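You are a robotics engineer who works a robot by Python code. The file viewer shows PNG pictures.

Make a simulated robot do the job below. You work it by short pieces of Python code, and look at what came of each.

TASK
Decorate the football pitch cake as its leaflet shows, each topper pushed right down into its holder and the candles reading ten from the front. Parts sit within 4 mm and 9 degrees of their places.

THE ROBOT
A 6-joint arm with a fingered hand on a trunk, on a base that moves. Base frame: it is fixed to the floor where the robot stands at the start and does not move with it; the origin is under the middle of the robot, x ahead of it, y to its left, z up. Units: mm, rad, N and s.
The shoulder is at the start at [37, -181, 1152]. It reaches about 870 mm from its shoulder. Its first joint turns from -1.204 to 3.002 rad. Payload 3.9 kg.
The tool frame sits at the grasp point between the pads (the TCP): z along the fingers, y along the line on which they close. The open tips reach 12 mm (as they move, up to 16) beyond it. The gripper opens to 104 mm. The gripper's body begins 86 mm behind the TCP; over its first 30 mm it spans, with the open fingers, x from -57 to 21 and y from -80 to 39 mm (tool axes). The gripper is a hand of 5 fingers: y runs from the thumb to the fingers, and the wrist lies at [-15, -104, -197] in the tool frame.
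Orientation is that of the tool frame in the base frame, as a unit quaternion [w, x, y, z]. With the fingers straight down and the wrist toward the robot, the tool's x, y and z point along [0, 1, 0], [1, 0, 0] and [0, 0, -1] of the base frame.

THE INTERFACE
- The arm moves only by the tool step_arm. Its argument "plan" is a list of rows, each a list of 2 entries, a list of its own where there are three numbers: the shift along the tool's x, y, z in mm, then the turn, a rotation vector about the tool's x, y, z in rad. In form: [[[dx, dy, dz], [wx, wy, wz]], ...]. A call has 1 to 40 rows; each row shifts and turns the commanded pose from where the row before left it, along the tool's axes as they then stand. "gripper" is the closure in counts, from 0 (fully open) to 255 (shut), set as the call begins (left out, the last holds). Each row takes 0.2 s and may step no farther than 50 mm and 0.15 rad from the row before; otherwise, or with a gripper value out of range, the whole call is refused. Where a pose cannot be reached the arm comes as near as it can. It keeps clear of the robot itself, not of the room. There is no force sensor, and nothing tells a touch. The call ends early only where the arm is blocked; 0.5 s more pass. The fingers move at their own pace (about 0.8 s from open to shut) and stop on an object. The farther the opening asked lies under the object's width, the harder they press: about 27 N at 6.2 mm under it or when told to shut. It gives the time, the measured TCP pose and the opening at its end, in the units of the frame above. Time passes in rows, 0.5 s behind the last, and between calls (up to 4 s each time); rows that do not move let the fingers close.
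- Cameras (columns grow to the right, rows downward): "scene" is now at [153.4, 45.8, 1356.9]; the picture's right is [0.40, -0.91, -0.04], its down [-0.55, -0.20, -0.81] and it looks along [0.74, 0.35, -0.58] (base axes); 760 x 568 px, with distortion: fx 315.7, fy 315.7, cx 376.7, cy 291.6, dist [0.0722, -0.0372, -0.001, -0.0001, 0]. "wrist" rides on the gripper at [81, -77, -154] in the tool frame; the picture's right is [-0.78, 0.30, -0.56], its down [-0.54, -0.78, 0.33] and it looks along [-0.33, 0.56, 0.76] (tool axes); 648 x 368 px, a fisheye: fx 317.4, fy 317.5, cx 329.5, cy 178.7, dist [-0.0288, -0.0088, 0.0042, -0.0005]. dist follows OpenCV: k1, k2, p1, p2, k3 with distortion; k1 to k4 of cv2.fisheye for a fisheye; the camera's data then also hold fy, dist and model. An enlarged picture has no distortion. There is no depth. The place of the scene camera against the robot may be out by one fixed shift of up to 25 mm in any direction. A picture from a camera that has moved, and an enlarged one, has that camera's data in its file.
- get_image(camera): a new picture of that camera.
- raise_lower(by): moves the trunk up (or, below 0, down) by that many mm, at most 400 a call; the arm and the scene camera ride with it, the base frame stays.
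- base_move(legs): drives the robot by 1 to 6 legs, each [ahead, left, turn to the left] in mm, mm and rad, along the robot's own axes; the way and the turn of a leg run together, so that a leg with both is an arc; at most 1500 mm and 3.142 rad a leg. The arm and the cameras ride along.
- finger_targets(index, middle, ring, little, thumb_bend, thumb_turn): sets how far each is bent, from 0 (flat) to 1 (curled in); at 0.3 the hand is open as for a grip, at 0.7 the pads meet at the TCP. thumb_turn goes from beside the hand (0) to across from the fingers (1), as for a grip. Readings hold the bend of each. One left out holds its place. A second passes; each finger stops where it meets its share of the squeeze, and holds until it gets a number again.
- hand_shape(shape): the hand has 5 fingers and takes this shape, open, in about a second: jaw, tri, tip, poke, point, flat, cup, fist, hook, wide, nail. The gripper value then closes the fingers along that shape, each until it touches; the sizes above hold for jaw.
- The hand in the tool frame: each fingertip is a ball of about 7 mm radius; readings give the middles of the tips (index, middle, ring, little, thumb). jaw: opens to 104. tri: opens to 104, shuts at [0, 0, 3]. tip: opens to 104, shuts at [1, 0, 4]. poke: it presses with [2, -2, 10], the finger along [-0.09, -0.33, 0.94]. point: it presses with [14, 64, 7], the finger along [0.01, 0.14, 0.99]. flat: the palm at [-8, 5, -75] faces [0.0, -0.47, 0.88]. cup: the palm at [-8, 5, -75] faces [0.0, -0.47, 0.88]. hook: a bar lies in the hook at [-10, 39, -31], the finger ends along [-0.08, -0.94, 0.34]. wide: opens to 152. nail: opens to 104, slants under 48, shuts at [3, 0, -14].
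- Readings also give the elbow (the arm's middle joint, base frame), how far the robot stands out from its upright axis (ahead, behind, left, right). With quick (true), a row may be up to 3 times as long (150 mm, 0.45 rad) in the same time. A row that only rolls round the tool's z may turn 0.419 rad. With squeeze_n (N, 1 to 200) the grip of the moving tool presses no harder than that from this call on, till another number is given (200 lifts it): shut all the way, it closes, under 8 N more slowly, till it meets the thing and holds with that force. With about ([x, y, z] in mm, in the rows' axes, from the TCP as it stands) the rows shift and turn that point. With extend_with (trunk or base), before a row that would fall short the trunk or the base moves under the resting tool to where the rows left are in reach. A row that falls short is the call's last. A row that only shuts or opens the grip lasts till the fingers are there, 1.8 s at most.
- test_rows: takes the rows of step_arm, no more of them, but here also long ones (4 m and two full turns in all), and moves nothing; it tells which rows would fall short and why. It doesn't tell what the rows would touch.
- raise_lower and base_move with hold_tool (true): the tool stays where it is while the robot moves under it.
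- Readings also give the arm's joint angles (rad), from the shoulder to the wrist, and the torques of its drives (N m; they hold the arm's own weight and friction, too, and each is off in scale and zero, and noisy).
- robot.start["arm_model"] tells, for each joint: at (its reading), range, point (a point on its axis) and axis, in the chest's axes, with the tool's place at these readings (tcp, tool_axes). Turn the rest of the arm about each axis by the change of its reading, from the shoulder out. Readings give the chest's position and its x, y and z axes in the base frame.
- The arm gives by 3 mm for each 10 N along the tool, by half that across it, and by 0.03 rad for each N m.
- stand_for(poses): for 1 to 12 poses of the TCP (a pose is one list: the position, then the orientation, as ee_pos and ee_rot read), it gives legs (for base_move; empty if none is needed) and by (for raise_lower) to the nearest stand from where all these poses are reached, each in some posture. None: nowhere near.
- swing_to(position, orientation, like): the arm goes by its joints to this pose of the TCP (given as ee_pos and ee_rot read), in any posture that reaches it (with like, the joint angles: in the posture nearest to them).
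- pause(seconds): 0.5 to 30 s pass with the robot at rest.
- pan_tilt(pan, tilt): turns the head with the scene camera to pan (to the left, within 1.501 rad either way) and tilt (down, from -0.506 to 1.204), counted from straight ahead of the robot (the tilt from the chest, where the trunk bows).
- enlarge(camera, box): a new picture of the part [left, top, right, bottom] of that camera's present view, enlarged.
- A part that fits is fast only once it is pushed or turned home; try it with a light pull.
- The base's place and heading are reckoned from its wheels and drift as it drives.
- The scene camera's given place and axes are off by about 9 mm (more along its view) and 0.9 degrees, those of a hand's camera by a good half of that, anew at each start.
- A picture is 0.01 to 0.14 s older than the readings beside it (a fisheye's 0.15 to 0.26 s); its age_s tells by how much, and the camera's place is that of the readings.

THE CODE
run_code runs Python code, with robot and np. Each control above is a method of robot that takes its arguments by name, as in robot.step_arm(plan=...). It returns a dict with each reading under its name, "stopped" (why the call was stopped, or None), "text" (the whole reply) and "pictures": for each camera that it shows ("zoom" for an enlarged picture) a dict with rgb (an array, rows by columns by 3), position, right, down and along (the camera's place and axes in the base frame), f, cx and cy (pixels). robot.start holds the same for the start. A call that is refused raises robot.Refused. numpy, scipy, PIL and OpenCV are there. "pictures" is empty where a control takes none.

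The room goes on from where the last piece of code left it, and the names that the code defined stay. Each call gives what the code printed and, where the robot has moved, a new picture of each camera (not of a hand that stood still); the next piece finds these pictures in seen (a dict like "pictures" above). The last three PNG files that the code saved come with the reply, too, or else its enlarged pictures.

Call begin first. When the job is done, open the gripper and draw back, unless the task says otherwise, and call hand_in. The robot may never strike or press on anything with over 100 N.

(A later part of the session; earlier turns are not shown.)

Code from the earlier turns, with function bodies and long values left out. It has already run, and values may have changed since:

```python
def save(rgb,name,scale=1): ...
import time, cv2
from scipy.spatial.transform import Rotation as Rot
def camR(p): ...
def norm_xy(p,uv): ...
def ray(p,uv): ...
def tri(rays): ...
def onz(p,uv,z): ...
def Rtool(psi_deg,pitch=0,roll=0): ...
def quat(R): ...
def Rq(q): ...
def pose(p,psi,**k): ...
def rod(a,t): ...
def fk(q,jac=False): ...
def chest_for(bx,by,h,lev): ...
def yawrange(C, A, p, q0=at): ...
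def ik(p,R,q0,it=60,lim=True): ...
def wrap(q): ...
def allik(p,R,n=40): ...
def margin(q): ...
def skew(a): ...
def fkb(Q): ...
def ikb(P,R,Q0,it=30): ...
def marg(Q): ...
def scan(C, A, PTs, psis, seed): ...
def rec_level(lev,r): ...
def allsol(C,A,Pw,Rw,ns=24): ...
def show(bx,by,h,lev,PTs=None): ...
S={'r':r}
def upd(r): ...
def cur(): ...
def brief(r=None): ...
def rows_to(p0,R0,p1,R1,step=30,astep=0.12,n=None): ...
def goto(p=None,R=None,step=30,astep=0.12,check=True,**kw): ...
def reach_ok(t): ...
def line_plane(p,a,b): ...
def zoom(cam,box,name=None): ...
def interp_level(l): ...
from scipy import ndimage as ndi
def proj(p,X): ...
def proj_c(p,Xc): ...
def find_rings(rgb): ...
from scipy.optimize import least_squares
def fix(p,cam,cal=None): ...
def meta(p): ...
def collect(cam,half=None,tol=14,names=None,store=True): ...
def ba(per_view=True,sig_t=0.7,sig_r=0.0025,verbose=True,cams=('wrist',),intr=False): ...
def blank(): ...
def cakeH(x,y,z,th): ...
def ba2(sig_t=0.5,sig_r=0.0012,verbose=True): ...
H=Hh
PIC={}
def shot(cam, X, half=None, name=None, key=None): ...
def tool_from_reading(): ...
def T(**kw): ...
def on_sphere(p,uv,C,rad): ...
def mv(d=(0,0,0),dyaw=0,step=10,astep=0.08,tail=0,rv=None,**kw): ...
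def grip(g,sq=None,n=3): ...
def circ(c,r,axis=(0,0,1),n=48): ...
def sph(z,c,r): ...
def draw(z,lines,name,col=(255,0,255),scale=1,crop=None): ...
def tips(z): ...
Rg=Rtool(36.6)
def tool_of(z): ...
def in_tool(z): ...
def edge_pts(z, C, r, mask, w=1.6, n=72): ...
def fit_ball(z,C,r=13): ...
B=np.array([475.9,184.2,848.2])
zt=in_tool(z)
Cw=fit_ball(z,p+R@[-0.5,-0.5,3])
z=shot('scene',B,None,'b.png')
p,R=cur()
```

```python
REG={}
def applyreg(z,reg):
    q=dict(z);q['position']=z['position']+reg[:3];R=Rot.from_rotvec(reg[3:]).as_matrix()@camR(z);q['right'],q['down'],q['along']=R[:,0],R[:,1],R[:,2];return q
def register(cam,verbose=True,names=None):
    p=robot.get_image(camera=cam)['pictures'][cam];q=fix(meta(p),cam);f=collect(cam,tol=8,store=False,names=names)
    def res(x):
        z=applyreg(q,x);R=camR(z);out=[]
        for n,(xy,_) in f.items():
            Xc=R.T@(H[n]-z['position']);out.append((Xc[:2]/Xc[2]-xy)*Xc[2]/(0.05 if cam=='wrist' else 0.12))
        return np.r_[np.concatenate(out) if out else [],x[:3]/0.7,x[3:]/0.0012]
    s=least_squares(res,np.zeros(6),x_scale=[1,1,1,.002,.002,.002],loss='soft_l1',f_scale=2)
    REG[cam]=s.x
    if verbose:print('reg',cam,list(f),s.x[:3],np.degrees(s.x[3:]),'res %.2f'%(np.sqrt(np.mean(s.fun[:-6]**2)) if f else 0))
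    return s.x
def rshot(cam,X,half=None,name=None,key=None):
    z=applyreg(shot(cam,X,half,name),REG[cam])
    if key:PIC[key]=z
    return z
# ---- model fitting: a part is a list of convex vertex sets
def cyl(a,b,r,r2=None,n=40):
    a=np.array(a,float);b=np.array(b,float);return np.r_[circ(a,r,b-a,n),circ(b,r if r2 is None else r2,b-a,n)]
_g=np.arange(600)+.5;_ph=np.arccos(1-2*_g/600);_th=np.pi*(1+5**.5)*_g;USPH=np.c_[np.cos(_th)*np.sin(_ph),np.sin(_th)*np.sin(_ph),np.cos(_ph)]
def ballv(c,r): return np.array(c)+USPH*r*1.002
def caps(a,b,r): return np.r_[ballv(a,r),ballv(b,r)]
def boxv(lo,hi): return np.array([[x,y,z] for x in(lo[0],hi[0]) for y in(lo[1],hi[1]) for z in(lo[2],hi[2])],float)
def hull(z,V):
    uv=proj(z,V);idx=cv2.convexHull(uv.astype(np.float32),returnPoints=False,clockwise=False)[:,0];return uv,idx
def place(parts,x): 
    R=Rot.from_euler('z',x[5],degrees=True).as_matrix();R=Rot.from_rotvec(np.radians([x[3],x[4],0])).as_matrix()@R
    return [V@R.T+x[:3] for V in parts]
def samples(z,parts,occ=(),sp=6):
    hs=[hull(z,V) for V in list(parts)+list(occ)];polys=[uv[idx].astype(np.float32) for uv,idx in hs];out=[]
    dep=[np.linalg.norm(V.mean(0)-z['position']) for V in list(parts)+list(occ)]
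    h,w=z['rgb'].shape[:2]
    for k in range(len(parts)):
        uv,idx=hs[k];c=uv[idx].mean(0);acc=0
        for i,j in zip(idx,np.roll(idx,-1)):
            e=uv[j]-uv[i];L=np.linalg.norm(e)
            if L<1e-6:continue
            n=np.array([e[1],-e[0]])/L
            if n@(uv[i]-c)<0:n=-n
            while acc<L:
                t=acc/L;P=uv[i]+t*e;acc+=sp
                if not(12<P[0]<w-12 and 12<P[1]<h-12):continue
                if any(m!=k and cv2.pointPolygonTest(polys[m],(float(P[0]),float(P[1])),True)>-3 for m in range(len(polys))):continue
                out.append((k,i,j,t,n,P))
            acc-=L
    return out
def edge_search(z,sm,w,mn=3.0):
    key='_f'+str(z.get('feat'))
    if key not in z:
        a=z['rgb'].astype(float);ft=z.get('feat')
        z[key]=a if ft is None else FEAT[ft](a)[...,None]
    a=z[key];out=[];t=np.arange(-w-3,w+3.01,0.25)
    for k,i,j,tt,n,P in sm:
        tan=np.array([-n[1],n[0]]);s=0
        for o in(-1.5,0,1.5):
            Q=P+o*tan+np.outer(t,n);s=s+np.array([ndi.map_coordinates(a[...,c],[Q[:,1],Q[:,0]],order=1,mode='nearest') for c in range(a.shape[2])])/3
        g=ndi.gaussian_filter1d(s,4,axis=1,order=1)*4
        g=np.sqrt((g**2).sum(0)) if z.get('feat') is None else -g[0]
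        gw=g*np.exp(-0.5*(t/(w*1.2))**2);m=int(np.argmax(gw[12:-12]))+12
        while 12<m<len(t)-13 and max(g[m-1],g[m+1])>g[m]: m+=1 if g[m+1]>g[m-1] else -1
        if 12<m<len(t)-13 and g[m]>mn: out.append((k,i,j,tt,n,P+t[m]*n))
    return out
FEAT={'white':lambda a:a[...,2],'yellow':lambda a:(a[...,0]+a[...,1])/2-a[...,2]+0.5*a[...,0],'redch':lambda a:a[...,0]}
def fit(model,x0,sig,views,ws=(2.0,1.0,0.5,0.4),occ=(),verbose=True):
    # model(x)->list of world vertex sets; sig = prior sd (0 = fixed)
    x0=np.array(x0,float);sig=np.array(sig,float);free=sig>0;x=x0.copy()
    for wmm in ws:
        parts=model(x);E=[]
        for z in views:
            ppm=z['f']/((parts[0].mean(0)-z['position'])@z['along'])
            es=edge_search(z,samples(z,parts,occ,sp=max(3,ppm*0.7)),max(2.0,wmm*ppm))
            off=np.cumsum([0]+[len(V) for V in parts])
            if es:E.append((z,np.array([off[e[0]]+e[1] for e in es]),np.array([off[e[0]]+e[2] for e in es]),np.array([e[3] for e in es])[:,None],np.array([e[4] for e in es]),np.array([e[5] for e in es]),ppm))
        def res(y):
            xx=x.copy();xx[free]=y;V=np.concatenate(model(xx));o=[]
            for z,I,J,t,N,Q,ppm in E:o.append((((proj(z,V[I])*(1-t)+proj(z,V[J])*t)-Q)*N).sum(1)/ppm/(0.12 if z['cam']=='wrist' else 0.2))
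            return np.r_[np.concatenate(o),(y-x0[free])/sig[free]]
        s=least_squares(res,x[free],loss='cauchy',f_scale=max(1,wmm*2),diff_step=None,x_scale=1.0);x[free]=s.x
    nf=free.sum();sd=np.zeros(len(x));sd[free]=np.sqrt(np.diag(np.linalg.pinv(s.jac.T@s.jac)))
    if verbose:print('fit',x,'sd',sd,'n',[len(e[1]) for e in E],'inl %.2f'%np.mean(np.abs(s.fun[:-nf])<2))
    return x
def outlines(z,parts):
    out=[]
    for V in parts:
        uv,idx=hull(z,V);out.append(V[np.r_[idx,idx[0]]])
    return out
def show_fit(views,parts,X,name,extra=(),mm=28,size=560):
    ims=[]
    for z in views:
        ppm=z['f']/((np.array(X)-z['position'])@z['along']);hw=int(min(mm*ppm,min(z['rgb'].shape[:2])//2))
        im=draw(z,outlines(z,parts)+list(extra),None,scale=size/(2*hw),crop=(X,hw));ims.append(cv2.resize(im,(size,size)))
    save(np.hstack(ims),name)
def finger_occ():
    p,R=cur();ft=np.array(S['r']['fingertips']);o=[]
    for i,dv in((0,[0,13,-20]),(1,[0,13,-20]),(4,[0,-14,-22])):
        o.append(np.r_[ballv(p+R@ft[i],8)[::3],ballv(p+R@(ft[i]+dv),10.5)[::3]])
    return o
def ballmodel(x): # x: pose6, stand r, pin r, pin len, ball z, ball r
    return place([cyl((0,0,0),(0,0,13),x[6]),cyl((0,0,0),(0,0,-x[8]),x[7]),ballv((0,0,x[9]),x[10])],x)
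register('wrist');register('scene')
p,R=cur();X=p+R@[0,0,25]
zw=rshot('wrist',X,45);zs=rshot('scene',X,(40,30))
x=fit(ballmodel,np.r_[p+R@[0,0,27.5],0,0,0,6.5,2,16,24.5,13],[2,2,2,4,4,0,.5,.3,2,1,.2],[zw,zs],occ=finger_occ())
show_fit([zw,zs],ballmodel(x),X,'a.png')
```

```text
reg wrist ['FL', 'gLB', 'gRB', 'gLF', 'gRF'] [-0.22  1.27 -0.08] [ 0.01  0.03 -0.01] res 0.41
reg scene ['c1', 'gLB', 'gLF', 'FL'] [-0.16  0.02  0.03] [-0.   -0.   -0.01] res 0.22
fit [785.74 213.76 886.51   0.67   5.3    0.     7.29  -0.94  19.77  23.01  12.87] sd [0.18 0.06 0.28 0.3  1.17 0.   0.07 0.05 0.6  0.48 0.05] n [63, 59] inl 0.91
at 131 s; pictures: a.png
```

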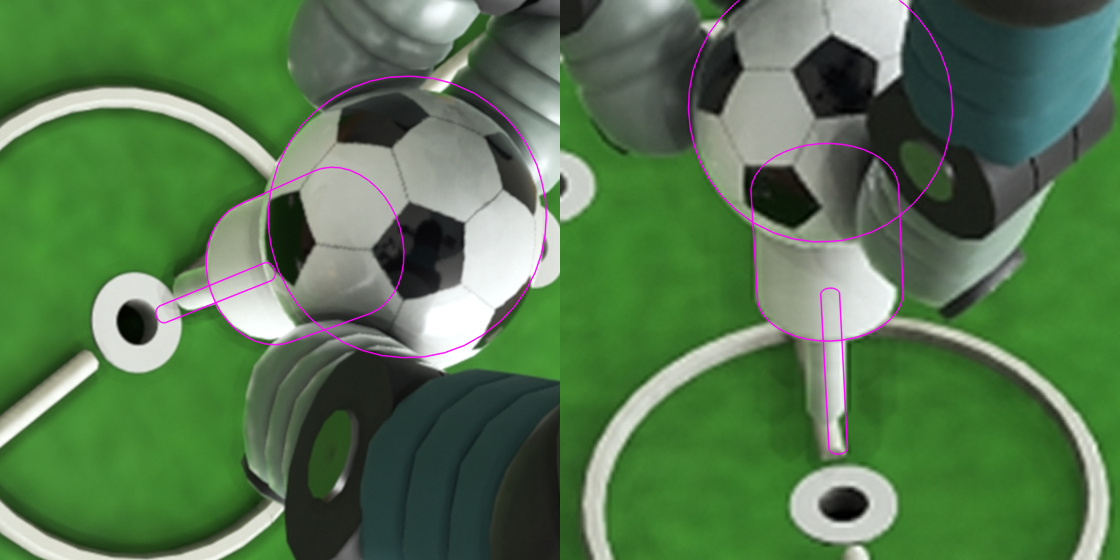

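```python
R00=Rtool(0)
def hand_of(zw):
    p,R=tool_of(zw);return p,R@R00.T
def to_hand(z,hp):
    p,G=hp;q=dict(z);q['position']=G.T@(z['position']-p);R=G.T@camR(z);q['right'],q['down'],q['along']=R[:,0],R[:,1],R[:,2];return q
def finger_occ_h():
    ft=np.array(S['r']['fingertips']);o=[]
    for i,dv in((0,[0,13,-20]),(1,[0,13,-20]),(4,[0,-14,-22])):
        o.append(np.r_[ballv(R00@ft[i],8)[::3],ballv(R00@(ft[i]+dv),10.5)[::3]])
    return o
def look(off,hw=45,hs=(40,30),verbose=True):
    upd(robot.pause(seconds=0.5));register('wrist',verbose);register('scene',verbose)
    p,R=cur();X=p+R@R00.T@np.array(off,float)
    zw=rshot('wrist',X,hw);zs=rshot('scene',X,hs);hp=hand_of(zw)
    return to_hand(zw,hp),to_hand(zs,hp),hp
mv([-10,-48,0],step=15)
w1,s1,hp=look([0,0,-25])
mv(dyaw=35);
w2,s2,hp=look([0,0,-25])
for z in(w1,s1,w2,s2):z['feat']='white'
x=fit(ballmodel,[0,0,-27,0,0,0,7,2,15,23.5,12.9],[2,2,2,4,4,0,.5,.1,2,1,.2],[w1,s1,s2],occ=finger_occ_h())
show_fit([w1,s1,s2],ballmodel(x),[0,0,-25],'a.png')
```

```text
reg wrist ['FL', 'gLB', 'gRF', 'FR', 'gLF', 'c1', 'ctr'] [0.3  1.11 0.27] [-0.02 -0.05  0.06] res 0.54
reg scene ['c0', 'c1', 'gLB', 'gLF', 'FL', 'gRB', 'gRF', 'FR'] [-0.25 -0.04  0.22] [-0.01 -0.01  0.01] res 0.22
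reg wrist ['gLF', 'gLB', 'FR', 'gRB', 'gRF', 'ctr'] [ 0.15 -0.52  0.66] [-0.03 -0.04  0.03] res 0.51
reg scene ['c1', 'gLB', 'gLF', 'FL', 'gRB', 'gRF', 'FR'] [-0.21 -0.1   0.2 ] [-0.01  0.    0.01] res 0.18
fit [ -0.33  -0.27 -25.66  -0.83  -1.69   0.     7.08   2.01  16.88  24.47  12.86] sd [0.05 0.08 0.14 0.24 0.19 0.   0.05 0.05 0.23 0.18 0.03] n [69, 61, 83] inl 0.94
at 135 s; pictures: scene, wrist, a.png
```

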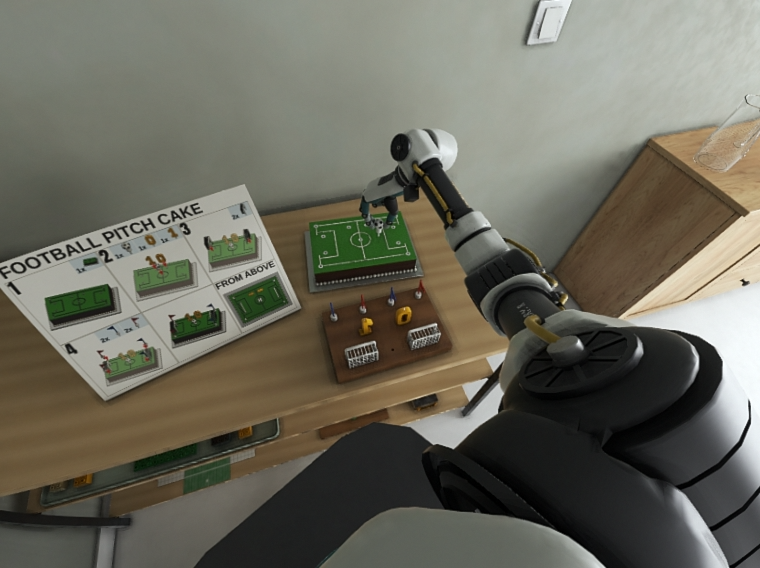

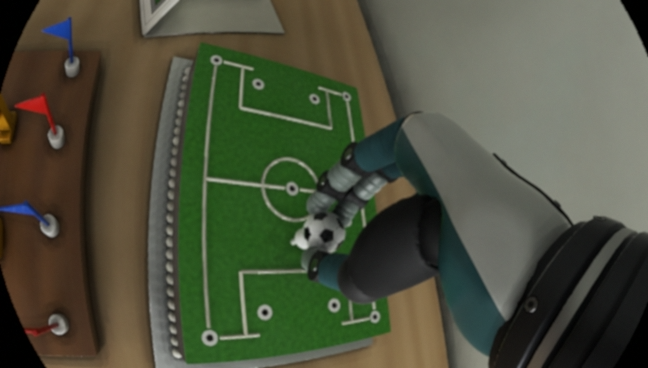

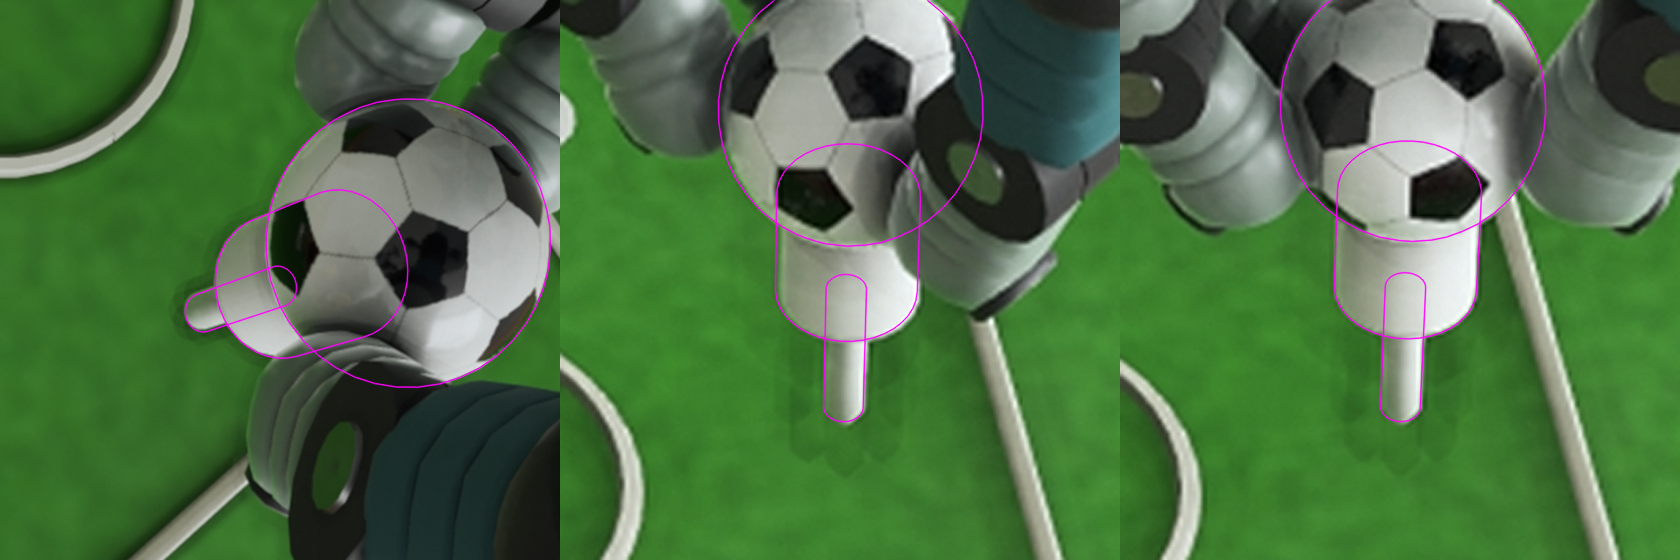

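```python
def objR(x): return Rot.from_rotvec(np.radians([x[3],x[4],0])).as_matrix()@Rot.from_euler('z',x[5],degrees=True).as_matrix()
def hand_now(verbose=False,names=None):
    register('wrist',verbose,names);p=robot.get_image(camera='wrist')['pictures']['wrist']
    return hand_of(applyreg(fix(meta(p),'wrist'),REG['wrist']))
def obj_state(x,L,hp):
    p,G=hp;Ro=G@objR(x);o=p+G@x[:3];return o,Ro,o+Ro@[0,0,-L]
def servo(x,L,hole,yaw,h,tol=0.25,it=5,step=8):
    # bring the pin tip (L below the part's origin) to h over the hole, part upright at world yaw
    for i in range(it):
        hp=hand_now();o,Ro,tip=obj_state(x,L,hp)
        Rd=Rot.from_euler('z',yaw,degrees=True).as_matrix();dR=Rd@Ro.T;rv=Rot.from_matrix(dR).as_rotvec()
        e=np.array(hole)+[0,0,h]-tip
        print(' tip err',e,'rot err',np.degrees(rv))
        if np.linalg.norm(e[:2])<tol and abs(e[2])<0.8 and np.linalg.norm(rv)<0.012:return True
        if np.linalg.norm(rv)<0.006: rv=np.zeros(3);dR=np.eye(3)
        d=e+(tip-hp[0])-dR@(tip-hp[0])
        mv(d,rv=rv,step=step,tail=3)
    return False
XB=x.copy();LP=17.5
goto(H['ctr']+[0,0,58],Rtool(30),step=15)
servo(XB,LP,H['ctr'],30,8,tol=0.6,it=2)
servo(XB,LP,H['ctr'],30,2)
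w,s,hp=look([0,0,-35],verbose=False)
p,G=hp;hole=[(G.T@(circ(H['ctr'],2.5)-p).T).T]
show_fit([w,s],ballmodel(XB),[0,0,-35],'a.png',extra=[(hole[0],(0,255,255))],mm=20)
```

```text
tip err [ 0.4   3.25 -6.14] rot err [-0.46  1.76 -2.15]
 tip err [-0.18 -2.83  0.93] rot err [0.55 0.33 1.74]
 tip err [ 0.53  1.22 -5.69] rot err [-0.01 -0.17  0.21]
 tip err [ 0.82 -0.5  -0.17] rot err [-0.09 -0.23  0.18]
 tip err [-1.39 -0.84 -0.04] rot err [-0.   -0.17  0.2 ]
 tip err [0.19 0.47 0.17] rot err [-0.05 -0.3   0.19]
 tip err [ 0.48 -0.59  0.16] rot err [0.02 0.08 0.26]
at 144 s; pictures: scene, wrist, a.png
```

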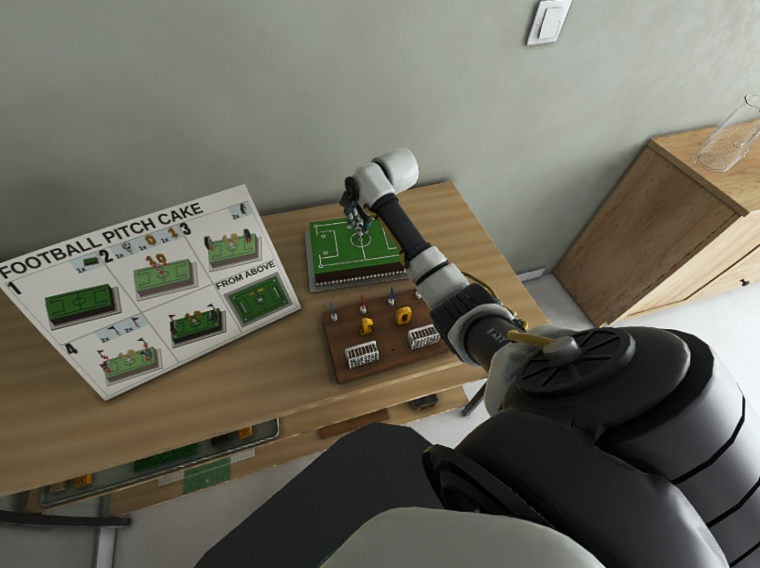

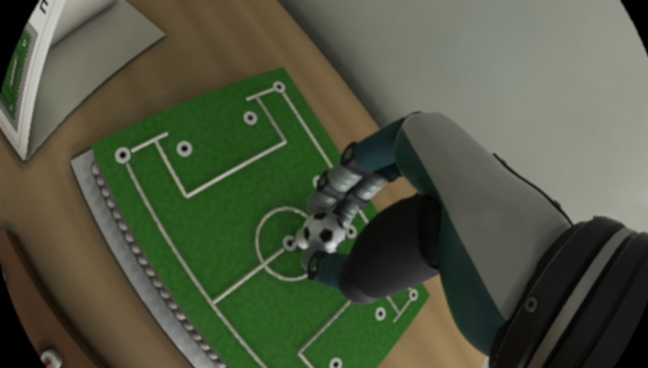

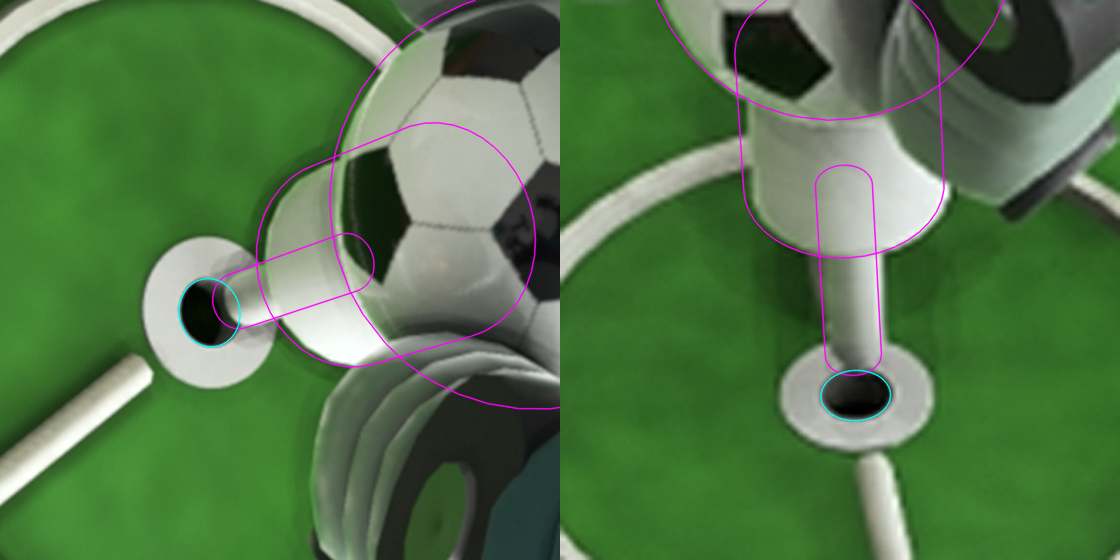

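```python
for i in range(4):
    w,s,hp=look([0,0,-30],verbose=False)
    for z in(w,s):z['feat']='white'
    x=fit(ballmodel,XB,[.7,.7,.7,1,1,0,0,0,0,0,0],[w,s],ws=(1.2,.6,.4),occ=finger_occ_h(),verbose=False)
    o,Ro,tip=obj_state(x,LP,hp);print(S['r']['time'],'hand',hp[0],'x',x[:5],'tip-hole',tip-H['ctr'],S['r']['fingertips'][0],S['r']['fingertips'][4])
    upd(robot.pause(seconds=1))
show_fit([w,s],ballmodel(x),[0,0,-35],'a.png',mm=20)
```

```text
144.2 hand [787.54 214.02 902.2 ] x [  0.21  -1.22 -26.25  -1.2   -2.69] tip-hole [ 1.85 -0.54  2.16] [9.1, 14.6, 3.9] [-1.5, -18.4, 3.3]
145.7 hand [787.54 214.07 902.19] x [  0.23  -1.02 -26.39  -0.66  -2.44] tip-hole [ 1.62 -0.21  2.02] [9.1, 14.6, 3.9] [-1.5, -18.4, 3.3]
147.2 hand [787.55 214.07 902.21] x [  0.11  -0.81 -26.49  -0.02  -2.05] tip-hole [1.21 0.03 1.94] [9.1, 14.6, 3.9] [-1.5, -18.4, 3.3]
148.8 hand [787.54 214.04 902.19] x [  0.05  -0.8  -26.4    0.02  -2.05] tip-hole [ 1.14 -0.01  2.01] [9.1, 14.6, 3.9] [-1.5, -18.4, 3.3]
at 150 s; pictures: scene, wrist, a.png
```

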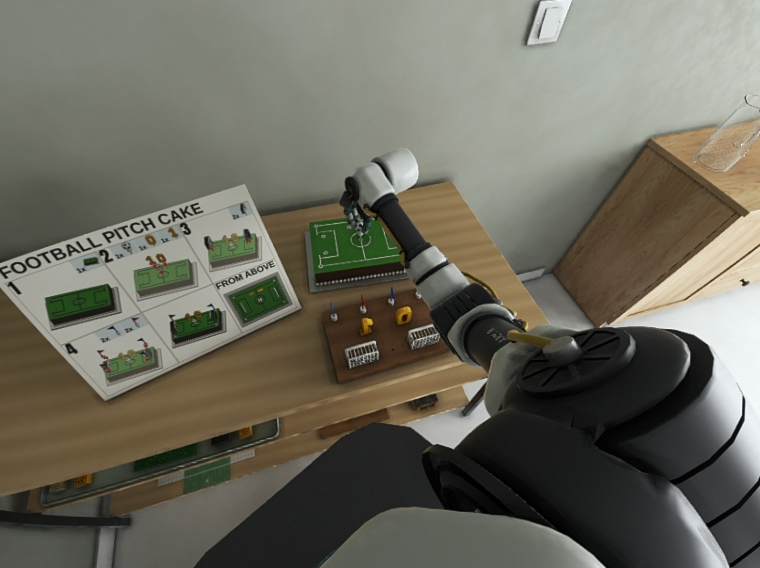

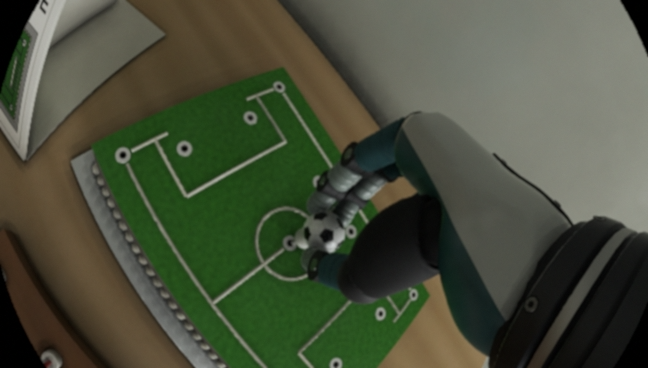

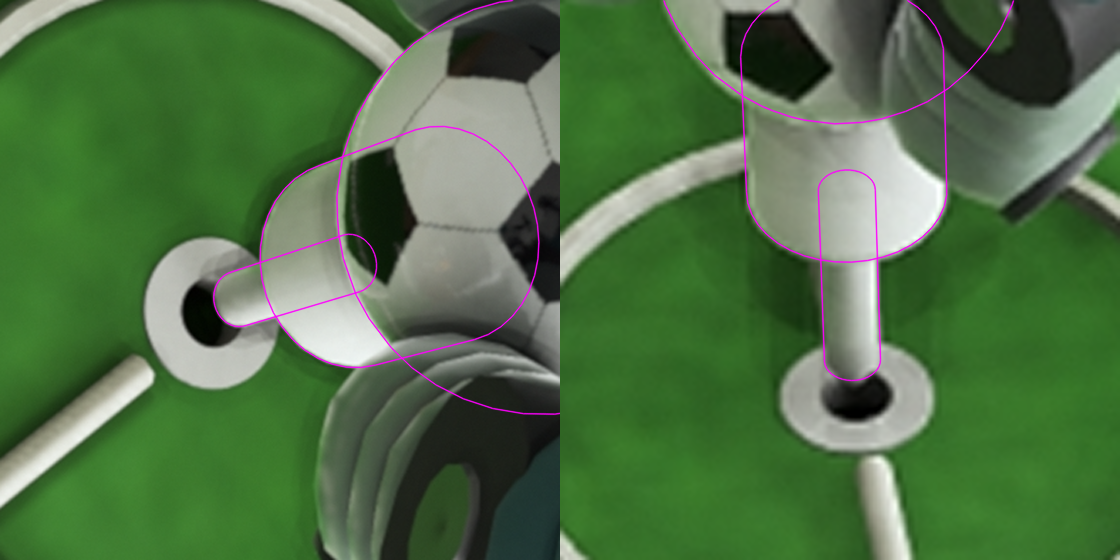

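```python
def track(model,x,off,feat,sig=(.7,.7,.7,1,1,0),hw=45,hs=(40,30),ws=(1.2,.6,.4),use=(0,1)):
    w,s,hp=look(off,hw,hs,verbose=False)
    for z in(w,s):z['feat']=feat
    sg=np.zeros(len(x));sg[:6]=sig
    x=fit(model,x,sg,[(w,s)[i] for i in use],ws=ws,occ=finger_occ_h(),verbose=False)
    return x,w,s,hp
def servo2(model,x,L,hole,yaw,h,off,feat,tol=0.4,it=6,gain=0.85,rtol=0.025,**kw):
    for i in range(it+1):
        x,w,s,hp=track(model,x,off,feat,**kw);o,Ro,tip=obj_state(x,L,hp)
        dR=Rot.from_euler('z',yaw,degrees=True).as_matrix()@Ro.T;rv=Rot.from_matrix(dR).as_rotvec()
        e=np.array(hole)+[0,0,h]-tip
        print(' tip err',e,'rot err',np.degrees(rv),'x',x[:6])
        ok=np.linalg.norm(e[:2])<tol and abs(e[2])<1 and np.linalg.norm(rv)<rtol
        if ok or i==it:return ok,x,w,s,hp
        if np.linalg.norm(rv)<rtol*0.7: rv=np.zeros(3);dR=np.eye(3)
        g=gain if np.linalg.norm(e)<2.5 else 1
        mv(e*g+(tip-hp[0])-dR@(tip-hp[0]),rv=rv,step=6,tail=1)
ok,XB,w,s,hp=servo2(ballmodel,x,LP,H['ctr'],30+0,1.5,[0,0,-30],'white')
if ok:
    z0=hp[0][2]
    mv([0,0,-7],step=1.5,tail=1)
    x,w,s,hp=track(ballmodel,XB,[0,0,-30],'white');o,Ro,tip=obj_state(x,LP,hp);print('hand dz',hp[0][2]-z0,'x',x[:6],'tip',tip-H['ctr'],'axis',Ro[:,2]*57.3)
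show_fit([w,s],ballmodel(x),[0,0,-30],'a.png',mm=22)
```

```text
tip err [-1.22 -0.03 -0.42] rot err [-0.91  0.12  0.22] x [  0.12  -0.81 -26.51   0.    -2.06   0.  ]
 tip err [-0.74  0.18 -0.01] rot err [-0.9   0.27  0.22] x [  0.19  -0.97 -26.79  -0.06  -2.14   0.  ]
 tip err [ 0.79  0.32 -0.32] rot err [-0.86  0.25  0.23] x [  0.07  -0.85 -26.45  -0.07  -2.14   0.  ]
 tip err [ 0.05 -0.17  0.85] rot err [-0.88  0.22  0.2 ] x [ -0.01  -0.77 -26.28  -0.1   -2.16   0.  ]
hand dz -6.646498647067801 x [  0.03  -0.92 -26.53  -0.14  -1.85   0.  ] tip [-0.24  0.43 -6.26] axis [-0.07 -0.68 57.3 ]
at 155 s; pictures: scene, wrist, a.png
```

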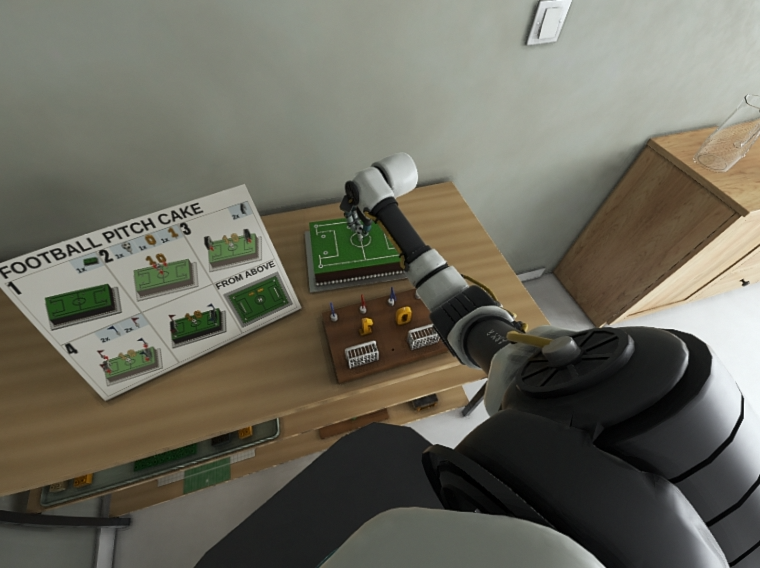

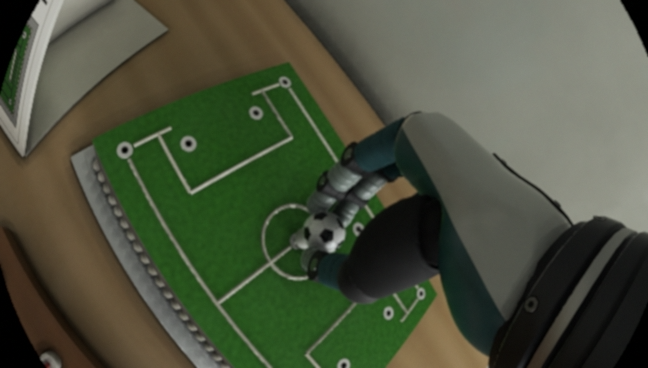

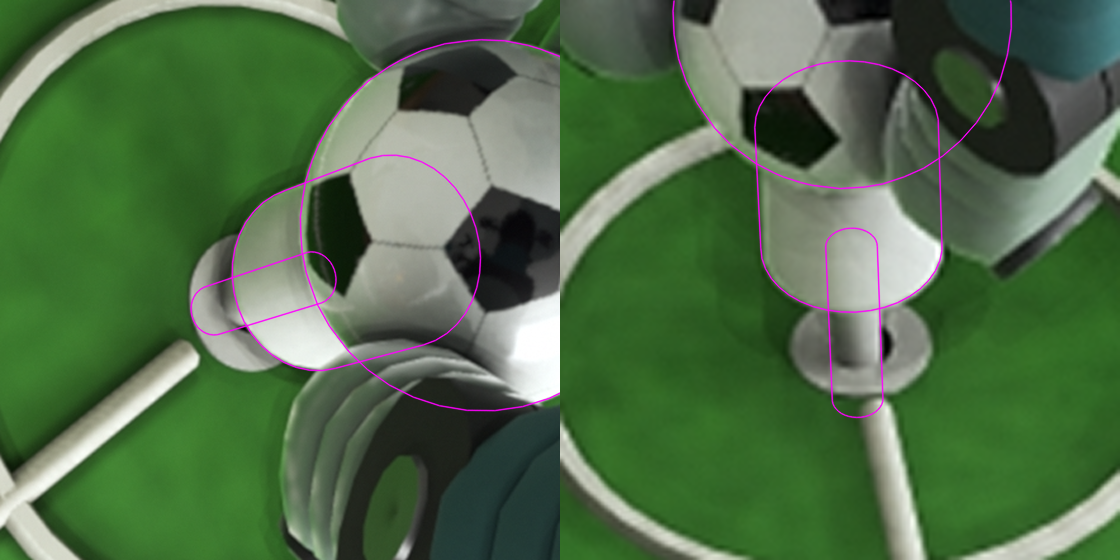

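```python
x=x.copy();x[8]=0.5
def push(model,x,dz,off,feat,hole,dxy=(0,0),**kw):
    mv([dxy[0],dxy[1],-dz],step=1.2,tail=1)
    x,w,s,hp=track(model,x,off,feat,**kw);o,Ro,_=obj_state(x,0,hp)
    print('cmd',-dz,'hand z %.2f'%hp[0][2],'x',x[:6],'base',o-hole,'axis',(Ro[:2,2]*57.3),'yaw %.1f'%np.degrees(np.arctan2(Ro[1,0],Ro[0,0])),'tq',S['r']['joint torques'][:4])
    return x,w,s,hp
for dz in(4,4,2):
    x,w,s,hp=push(ballmodel,x,dz,[0,0,-25],'white',H['ctr'],dxy=(0,-0.1))
show_fit([w,s],ballmodel(x),[0,0,-22],'a.png',mm=24)
```

```text
cmd -4 hand z 889.49 x [  0.12  -0.96 -26.19  -1.51  -2.8    0.  ] base [-0.79 -0.43  7.02] axis [-1.59  0.06] yaw 29.8 tq [13.41, 6.73, -1.43, 7.32]
cmd -4 hand z 887.56 x [  0.1   -0.9  -26.22  -1.22  -2.66   0.  ] base [-0.86  0.25  5.05] axis [-1.28 -0.15] yaw 29.8 tq [13.94, 6.38, -1.68, 7.32]
cmd -2 hand z 884.84 x [ -0.03  -1.27 -26.41  -1.32  -1.91   0.  ] base [-0.49 -0.67  2.14] axis [-0.62  0.32] yaw 29.8 tq [14.12, 6.56, -1.03, 7.52]
at 161 s; pictures: scene, wrist, a.png
```

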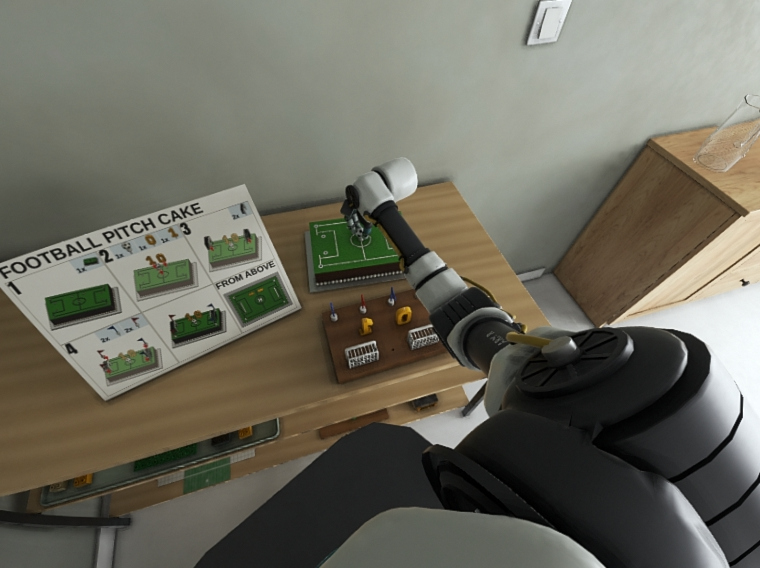

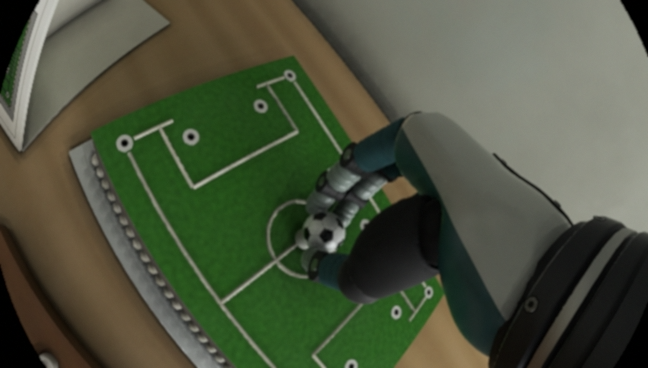

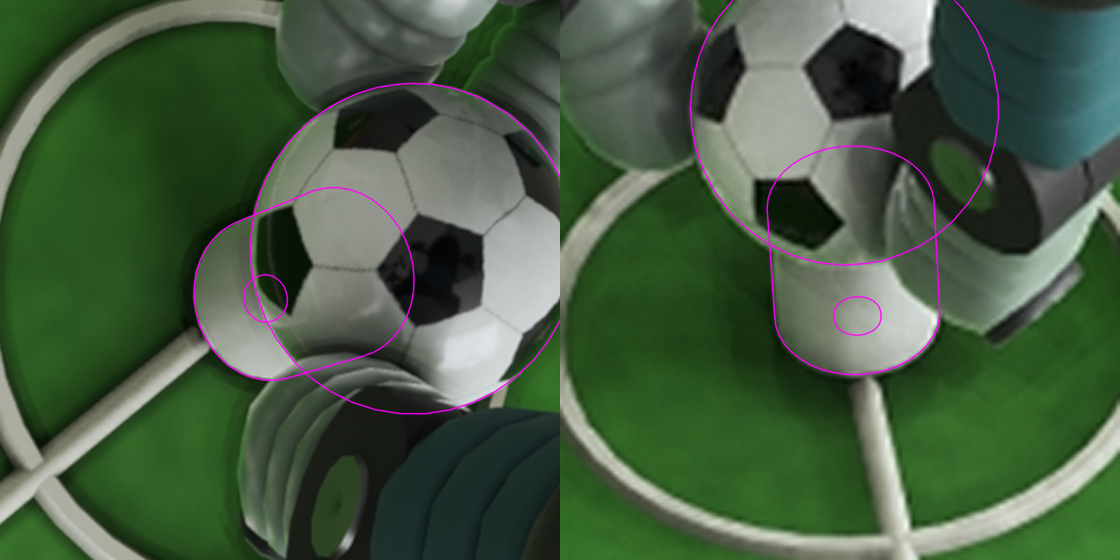

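```python
for dz in(2,2,2):
    x,w,s,hp=push(ballmodel,x,dz,[0,0,-25],'white',H['ctr'],dxy=(0.1,0.1));print(S['r']['ee_pos'],S['r']['fingertips'])
show_fit([w,s],ballmodel(x),[0,0,-22],'a.png',mm=24)
```

```text
cmd -2 hand z 882.68 x [ -0.08  -1.2  -26.28  -1.67  -1.96   0.  ] base [-0.35 -0.92  0.11] axis [-0.78  0.58] yaw 29.8 tq [14.02, 6.55, -1.03, 7.35]
[787.6, 213.8, 882.6] [[9.1, 14.6, 3.9], [-9.2, 15.5, 4.2], [-25.4, -4.2, -66.7], [-37.3, -4.8, -71.0], [-0.9, -18.1, 2.8]]
cmd -2 hand z 882.38 x [ -0.15  -0.98 -25.94  -1.81  -2.26   0.  ] base [-0.51  0.    0.16] axis [-1.32  0.57] yaw 29.8 tq [12.93, 6.99, -1.3, 6.98]
[786.6, 214.3, 881.8] [[9.1, 14.6, 3.9], [-9.2, 15.5, 4.2], [-25.4, -4.2, -66.7], [-37.3, -4.8, -71.0], [-0.7, -18.5, 3.4]]
cmd -2 hand z 882.05 x [ -0.35  -1.03 -25.62  -1.7   -2.17   0.  ] base [-0.46 -0.03  0.16] axis [-1.12  0.54] yaw 29.8 tq [11.95, 5.62, -1.31, 6.14]
[786.4, 215.0, 881.1] [[9.1, 14.6, 3.9], [-8.2, 14.2, 4.4], [-25.4, -4.2, -66.7], [-37.3, -4.8, -71.0], [-0.7, -18.5, 3.4]]
at 165 s; pictures: scene, wrist, a.png
```

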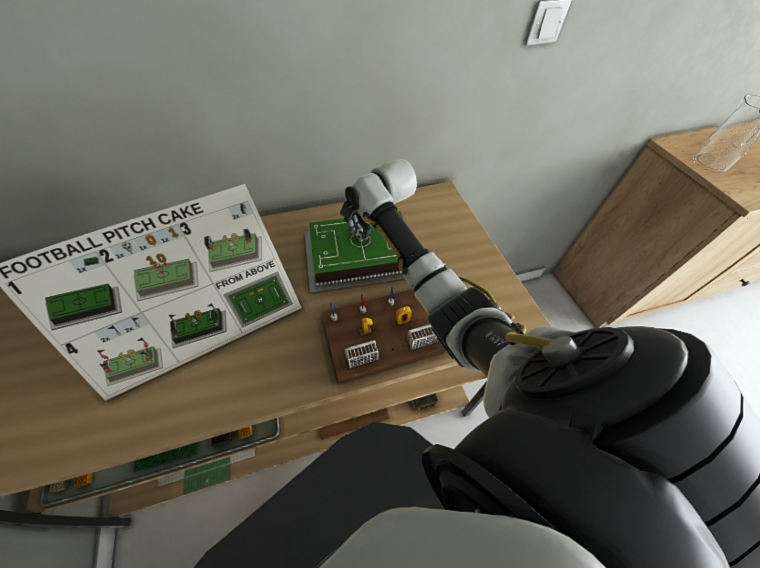

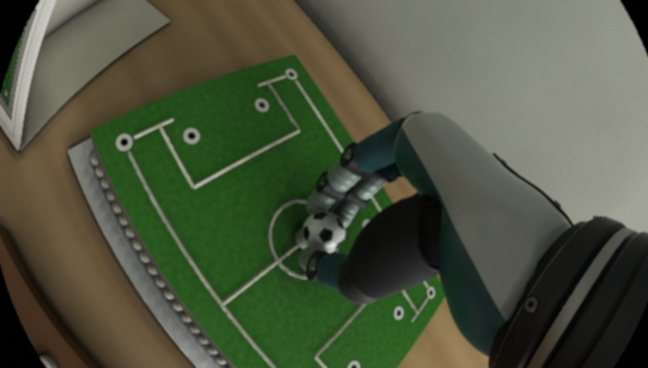

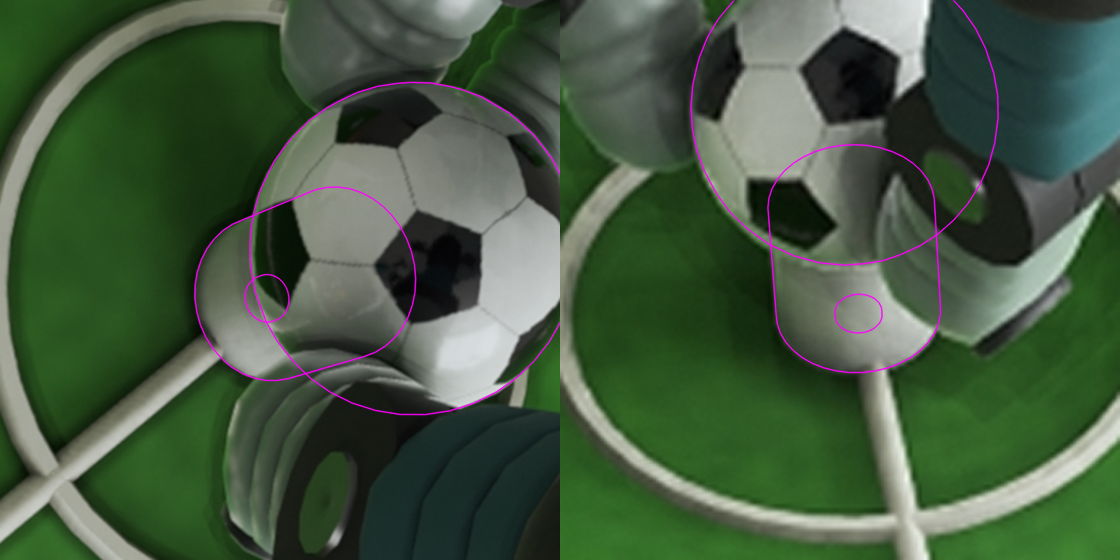

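```python
mv([0,0,2],step=1,tail=1)
grip(160,n=3)
mv([0,0,60],step=10,tail=2);brief()
register('wrist');register('scene')
zw=rshot('wrist',H['ctr']+[0,0,15],40);zs=rshot('scene',H['ctr']+[0,0,15],(40,30))
for z in(zw,zs):z['feat']='white'
xb=fit(ballmodel,np.r_[H['ctr'],0,0,0,x[6:]],[1,1,1,2,2,0,0,0,0,0,0],[zw,zs],occ=finger_occ());print(xb[:3]-H['ctr'])
show_fit([zw,zs],ballmodel(xb),H['ctr']+[0,0,15],'a.png')
def pent(z,C,r=12.86):
    g=z['rgb'].astype(float).mean(2);m=np.zeros(g.shape,np.uint8);cv2.fillConvexPoly(m,proj(z,sph(z,C,r*0.97)).astype(np.int32),1)
    lab,n=ndi.label((g<75)&(m>0));out=[]
    for i in range(1,n+1):
        yy,xx=np.nonzero(lab==i)
        if len(yy)>150:
            v=np.mean([on_sphere(z,(a,b),C,r) for a,b in zip(xx[::15],yy[::15])],0);v/=np.linalg.norm(v);out.append((round(np.degrees(np.arctan2(v[1],v[0]))),round(np.degrees(np.arcsin(v[2]))),len(yy)))
    return out
print(pent(zw,xb[:3]+objR(xb)@[0,0,24.47]),pent(zs,xb[:3]+objR(xb)@[0,0,24.47]))
```

```text
grip 40.0 [[8.6, 27.1, 4.4], [-9.0, 26.8, 4.5], [-24.7, -6.3, -56.6], [-35.9, -7.8, -62.4], [0.2, -27.8, 2.7]] None
t 168.7 pos [785.4, 211.8, 941.6] psi 29.8 z [  -3.2   -0.3 -100. ] open 40.0 q [0.492, 0.496, 0.0, 1.506, 0.508, -1.372, -0.028] stop None
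reg wrist ['FL', 'BL', 'gLB', 'gLF', 'gRF', 'c1', 'c0'] [ 0.08  0.97 -0.68] [ 0.02 -0.04  0.02] res 0.70
reg scene ['c1', 'gLB', 'gLF', 'FL', 'gRF'] [-0.25  0.05  0.28] [-0.   -0.01 -0.  ] res 0.21
fit [785.86 214.02 856.34  -0.25  -1.01   0.     7.08   2.01   0.5   24.47  12.86] sd [0.08 0.04 0.12 0.11 0.14 0.   0.   0.   0.   0.   0.  ] n [107, 109] inl 0.96
[-0.24  0.41  0.06]
[(94, 33, 2745), (3, 61, 2260), (151, 5, 1779), (177, 59, 4179), (-91, 38, 1046), (-149, 8, 828)] [(97, 33, 268), (180, 57, 560), (-150, 2, 291), (153, 0, 413)]
at 169 s; pictures: scene, wrist, a.png
```

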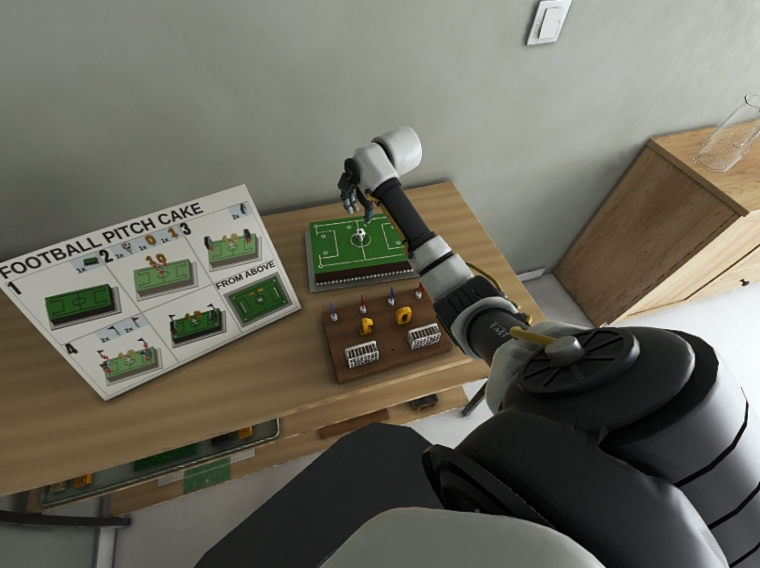

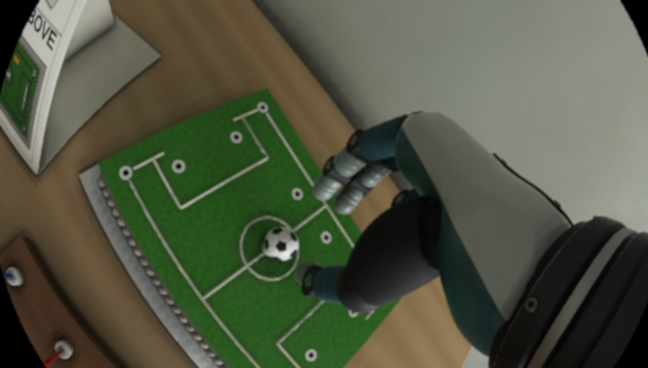

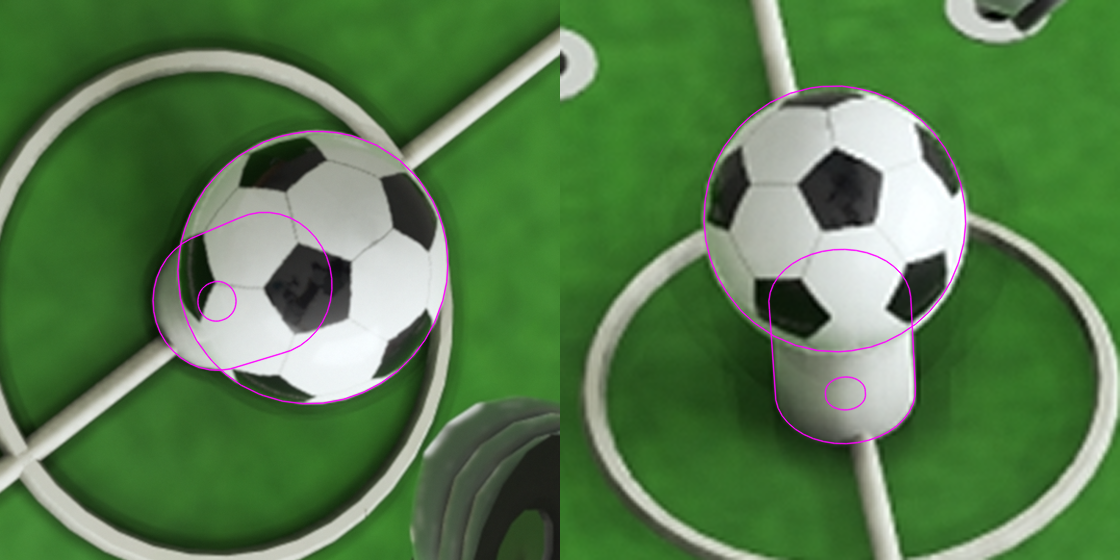

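```python
goto([650,190,960],Rtool(15),step=25)
r=upd(robot.raise_lower(by=60,hold_tool=True))
P0c=np.array([542.0,148.7,824.3]);P1c=np.array([529.1,237.5,824.3])
CV={'0':[],'1':[]}
def snap(keys,n):
    upd(robot.pause(seconds=0.5));brief()
    for k,P in keys: CV[k].append(shot('wrist',P+[0,0,28],58))
goto([520,200,925],Rtool(8.2),step=25);snap([('0',P0c),('1',P1c)],0)
goto([590,190,925],Rtool(75),step=25);snap([('0',P0c),('1',P1c)],1)
CV['0'].append(shot('scene',P0c+[0,0,28],(40,30)));CV['1'].append(shot('scene',P1c+[0,0,28],(40,30)))
def strip(views,name,size=500): save(np.hstack([cv2.resize(v['rgb'][:,(v['rgb'].shape[1]-v['rgb'].shape[0])//2:][:,:v['rgb'].shape[0]],(size,size)) for v in views]),name)
strip(CV['0'],'a.png');strip(CV['1'],'b.png')
```

```text
t 175.7 pos [521.0, 201.0, 925.2] psi 8.1 z [   0.2   -0.1 -100. ] open 40.0 q [-0.333, 0.129, 0.0, 2.279, -0.154, -1.358, 0.445] stop None
t 179.0 pos [589.4, 191.0, 927.8] psi 74.9 z [  -0.4   -0.3 -100. ] open 40.0 q [-0.182, 0.878, 0.0, 2.009, 1.164, -1.103, -0.511] stop None
at 179 s; pictures: scene, wrist, a.png, b.png
```

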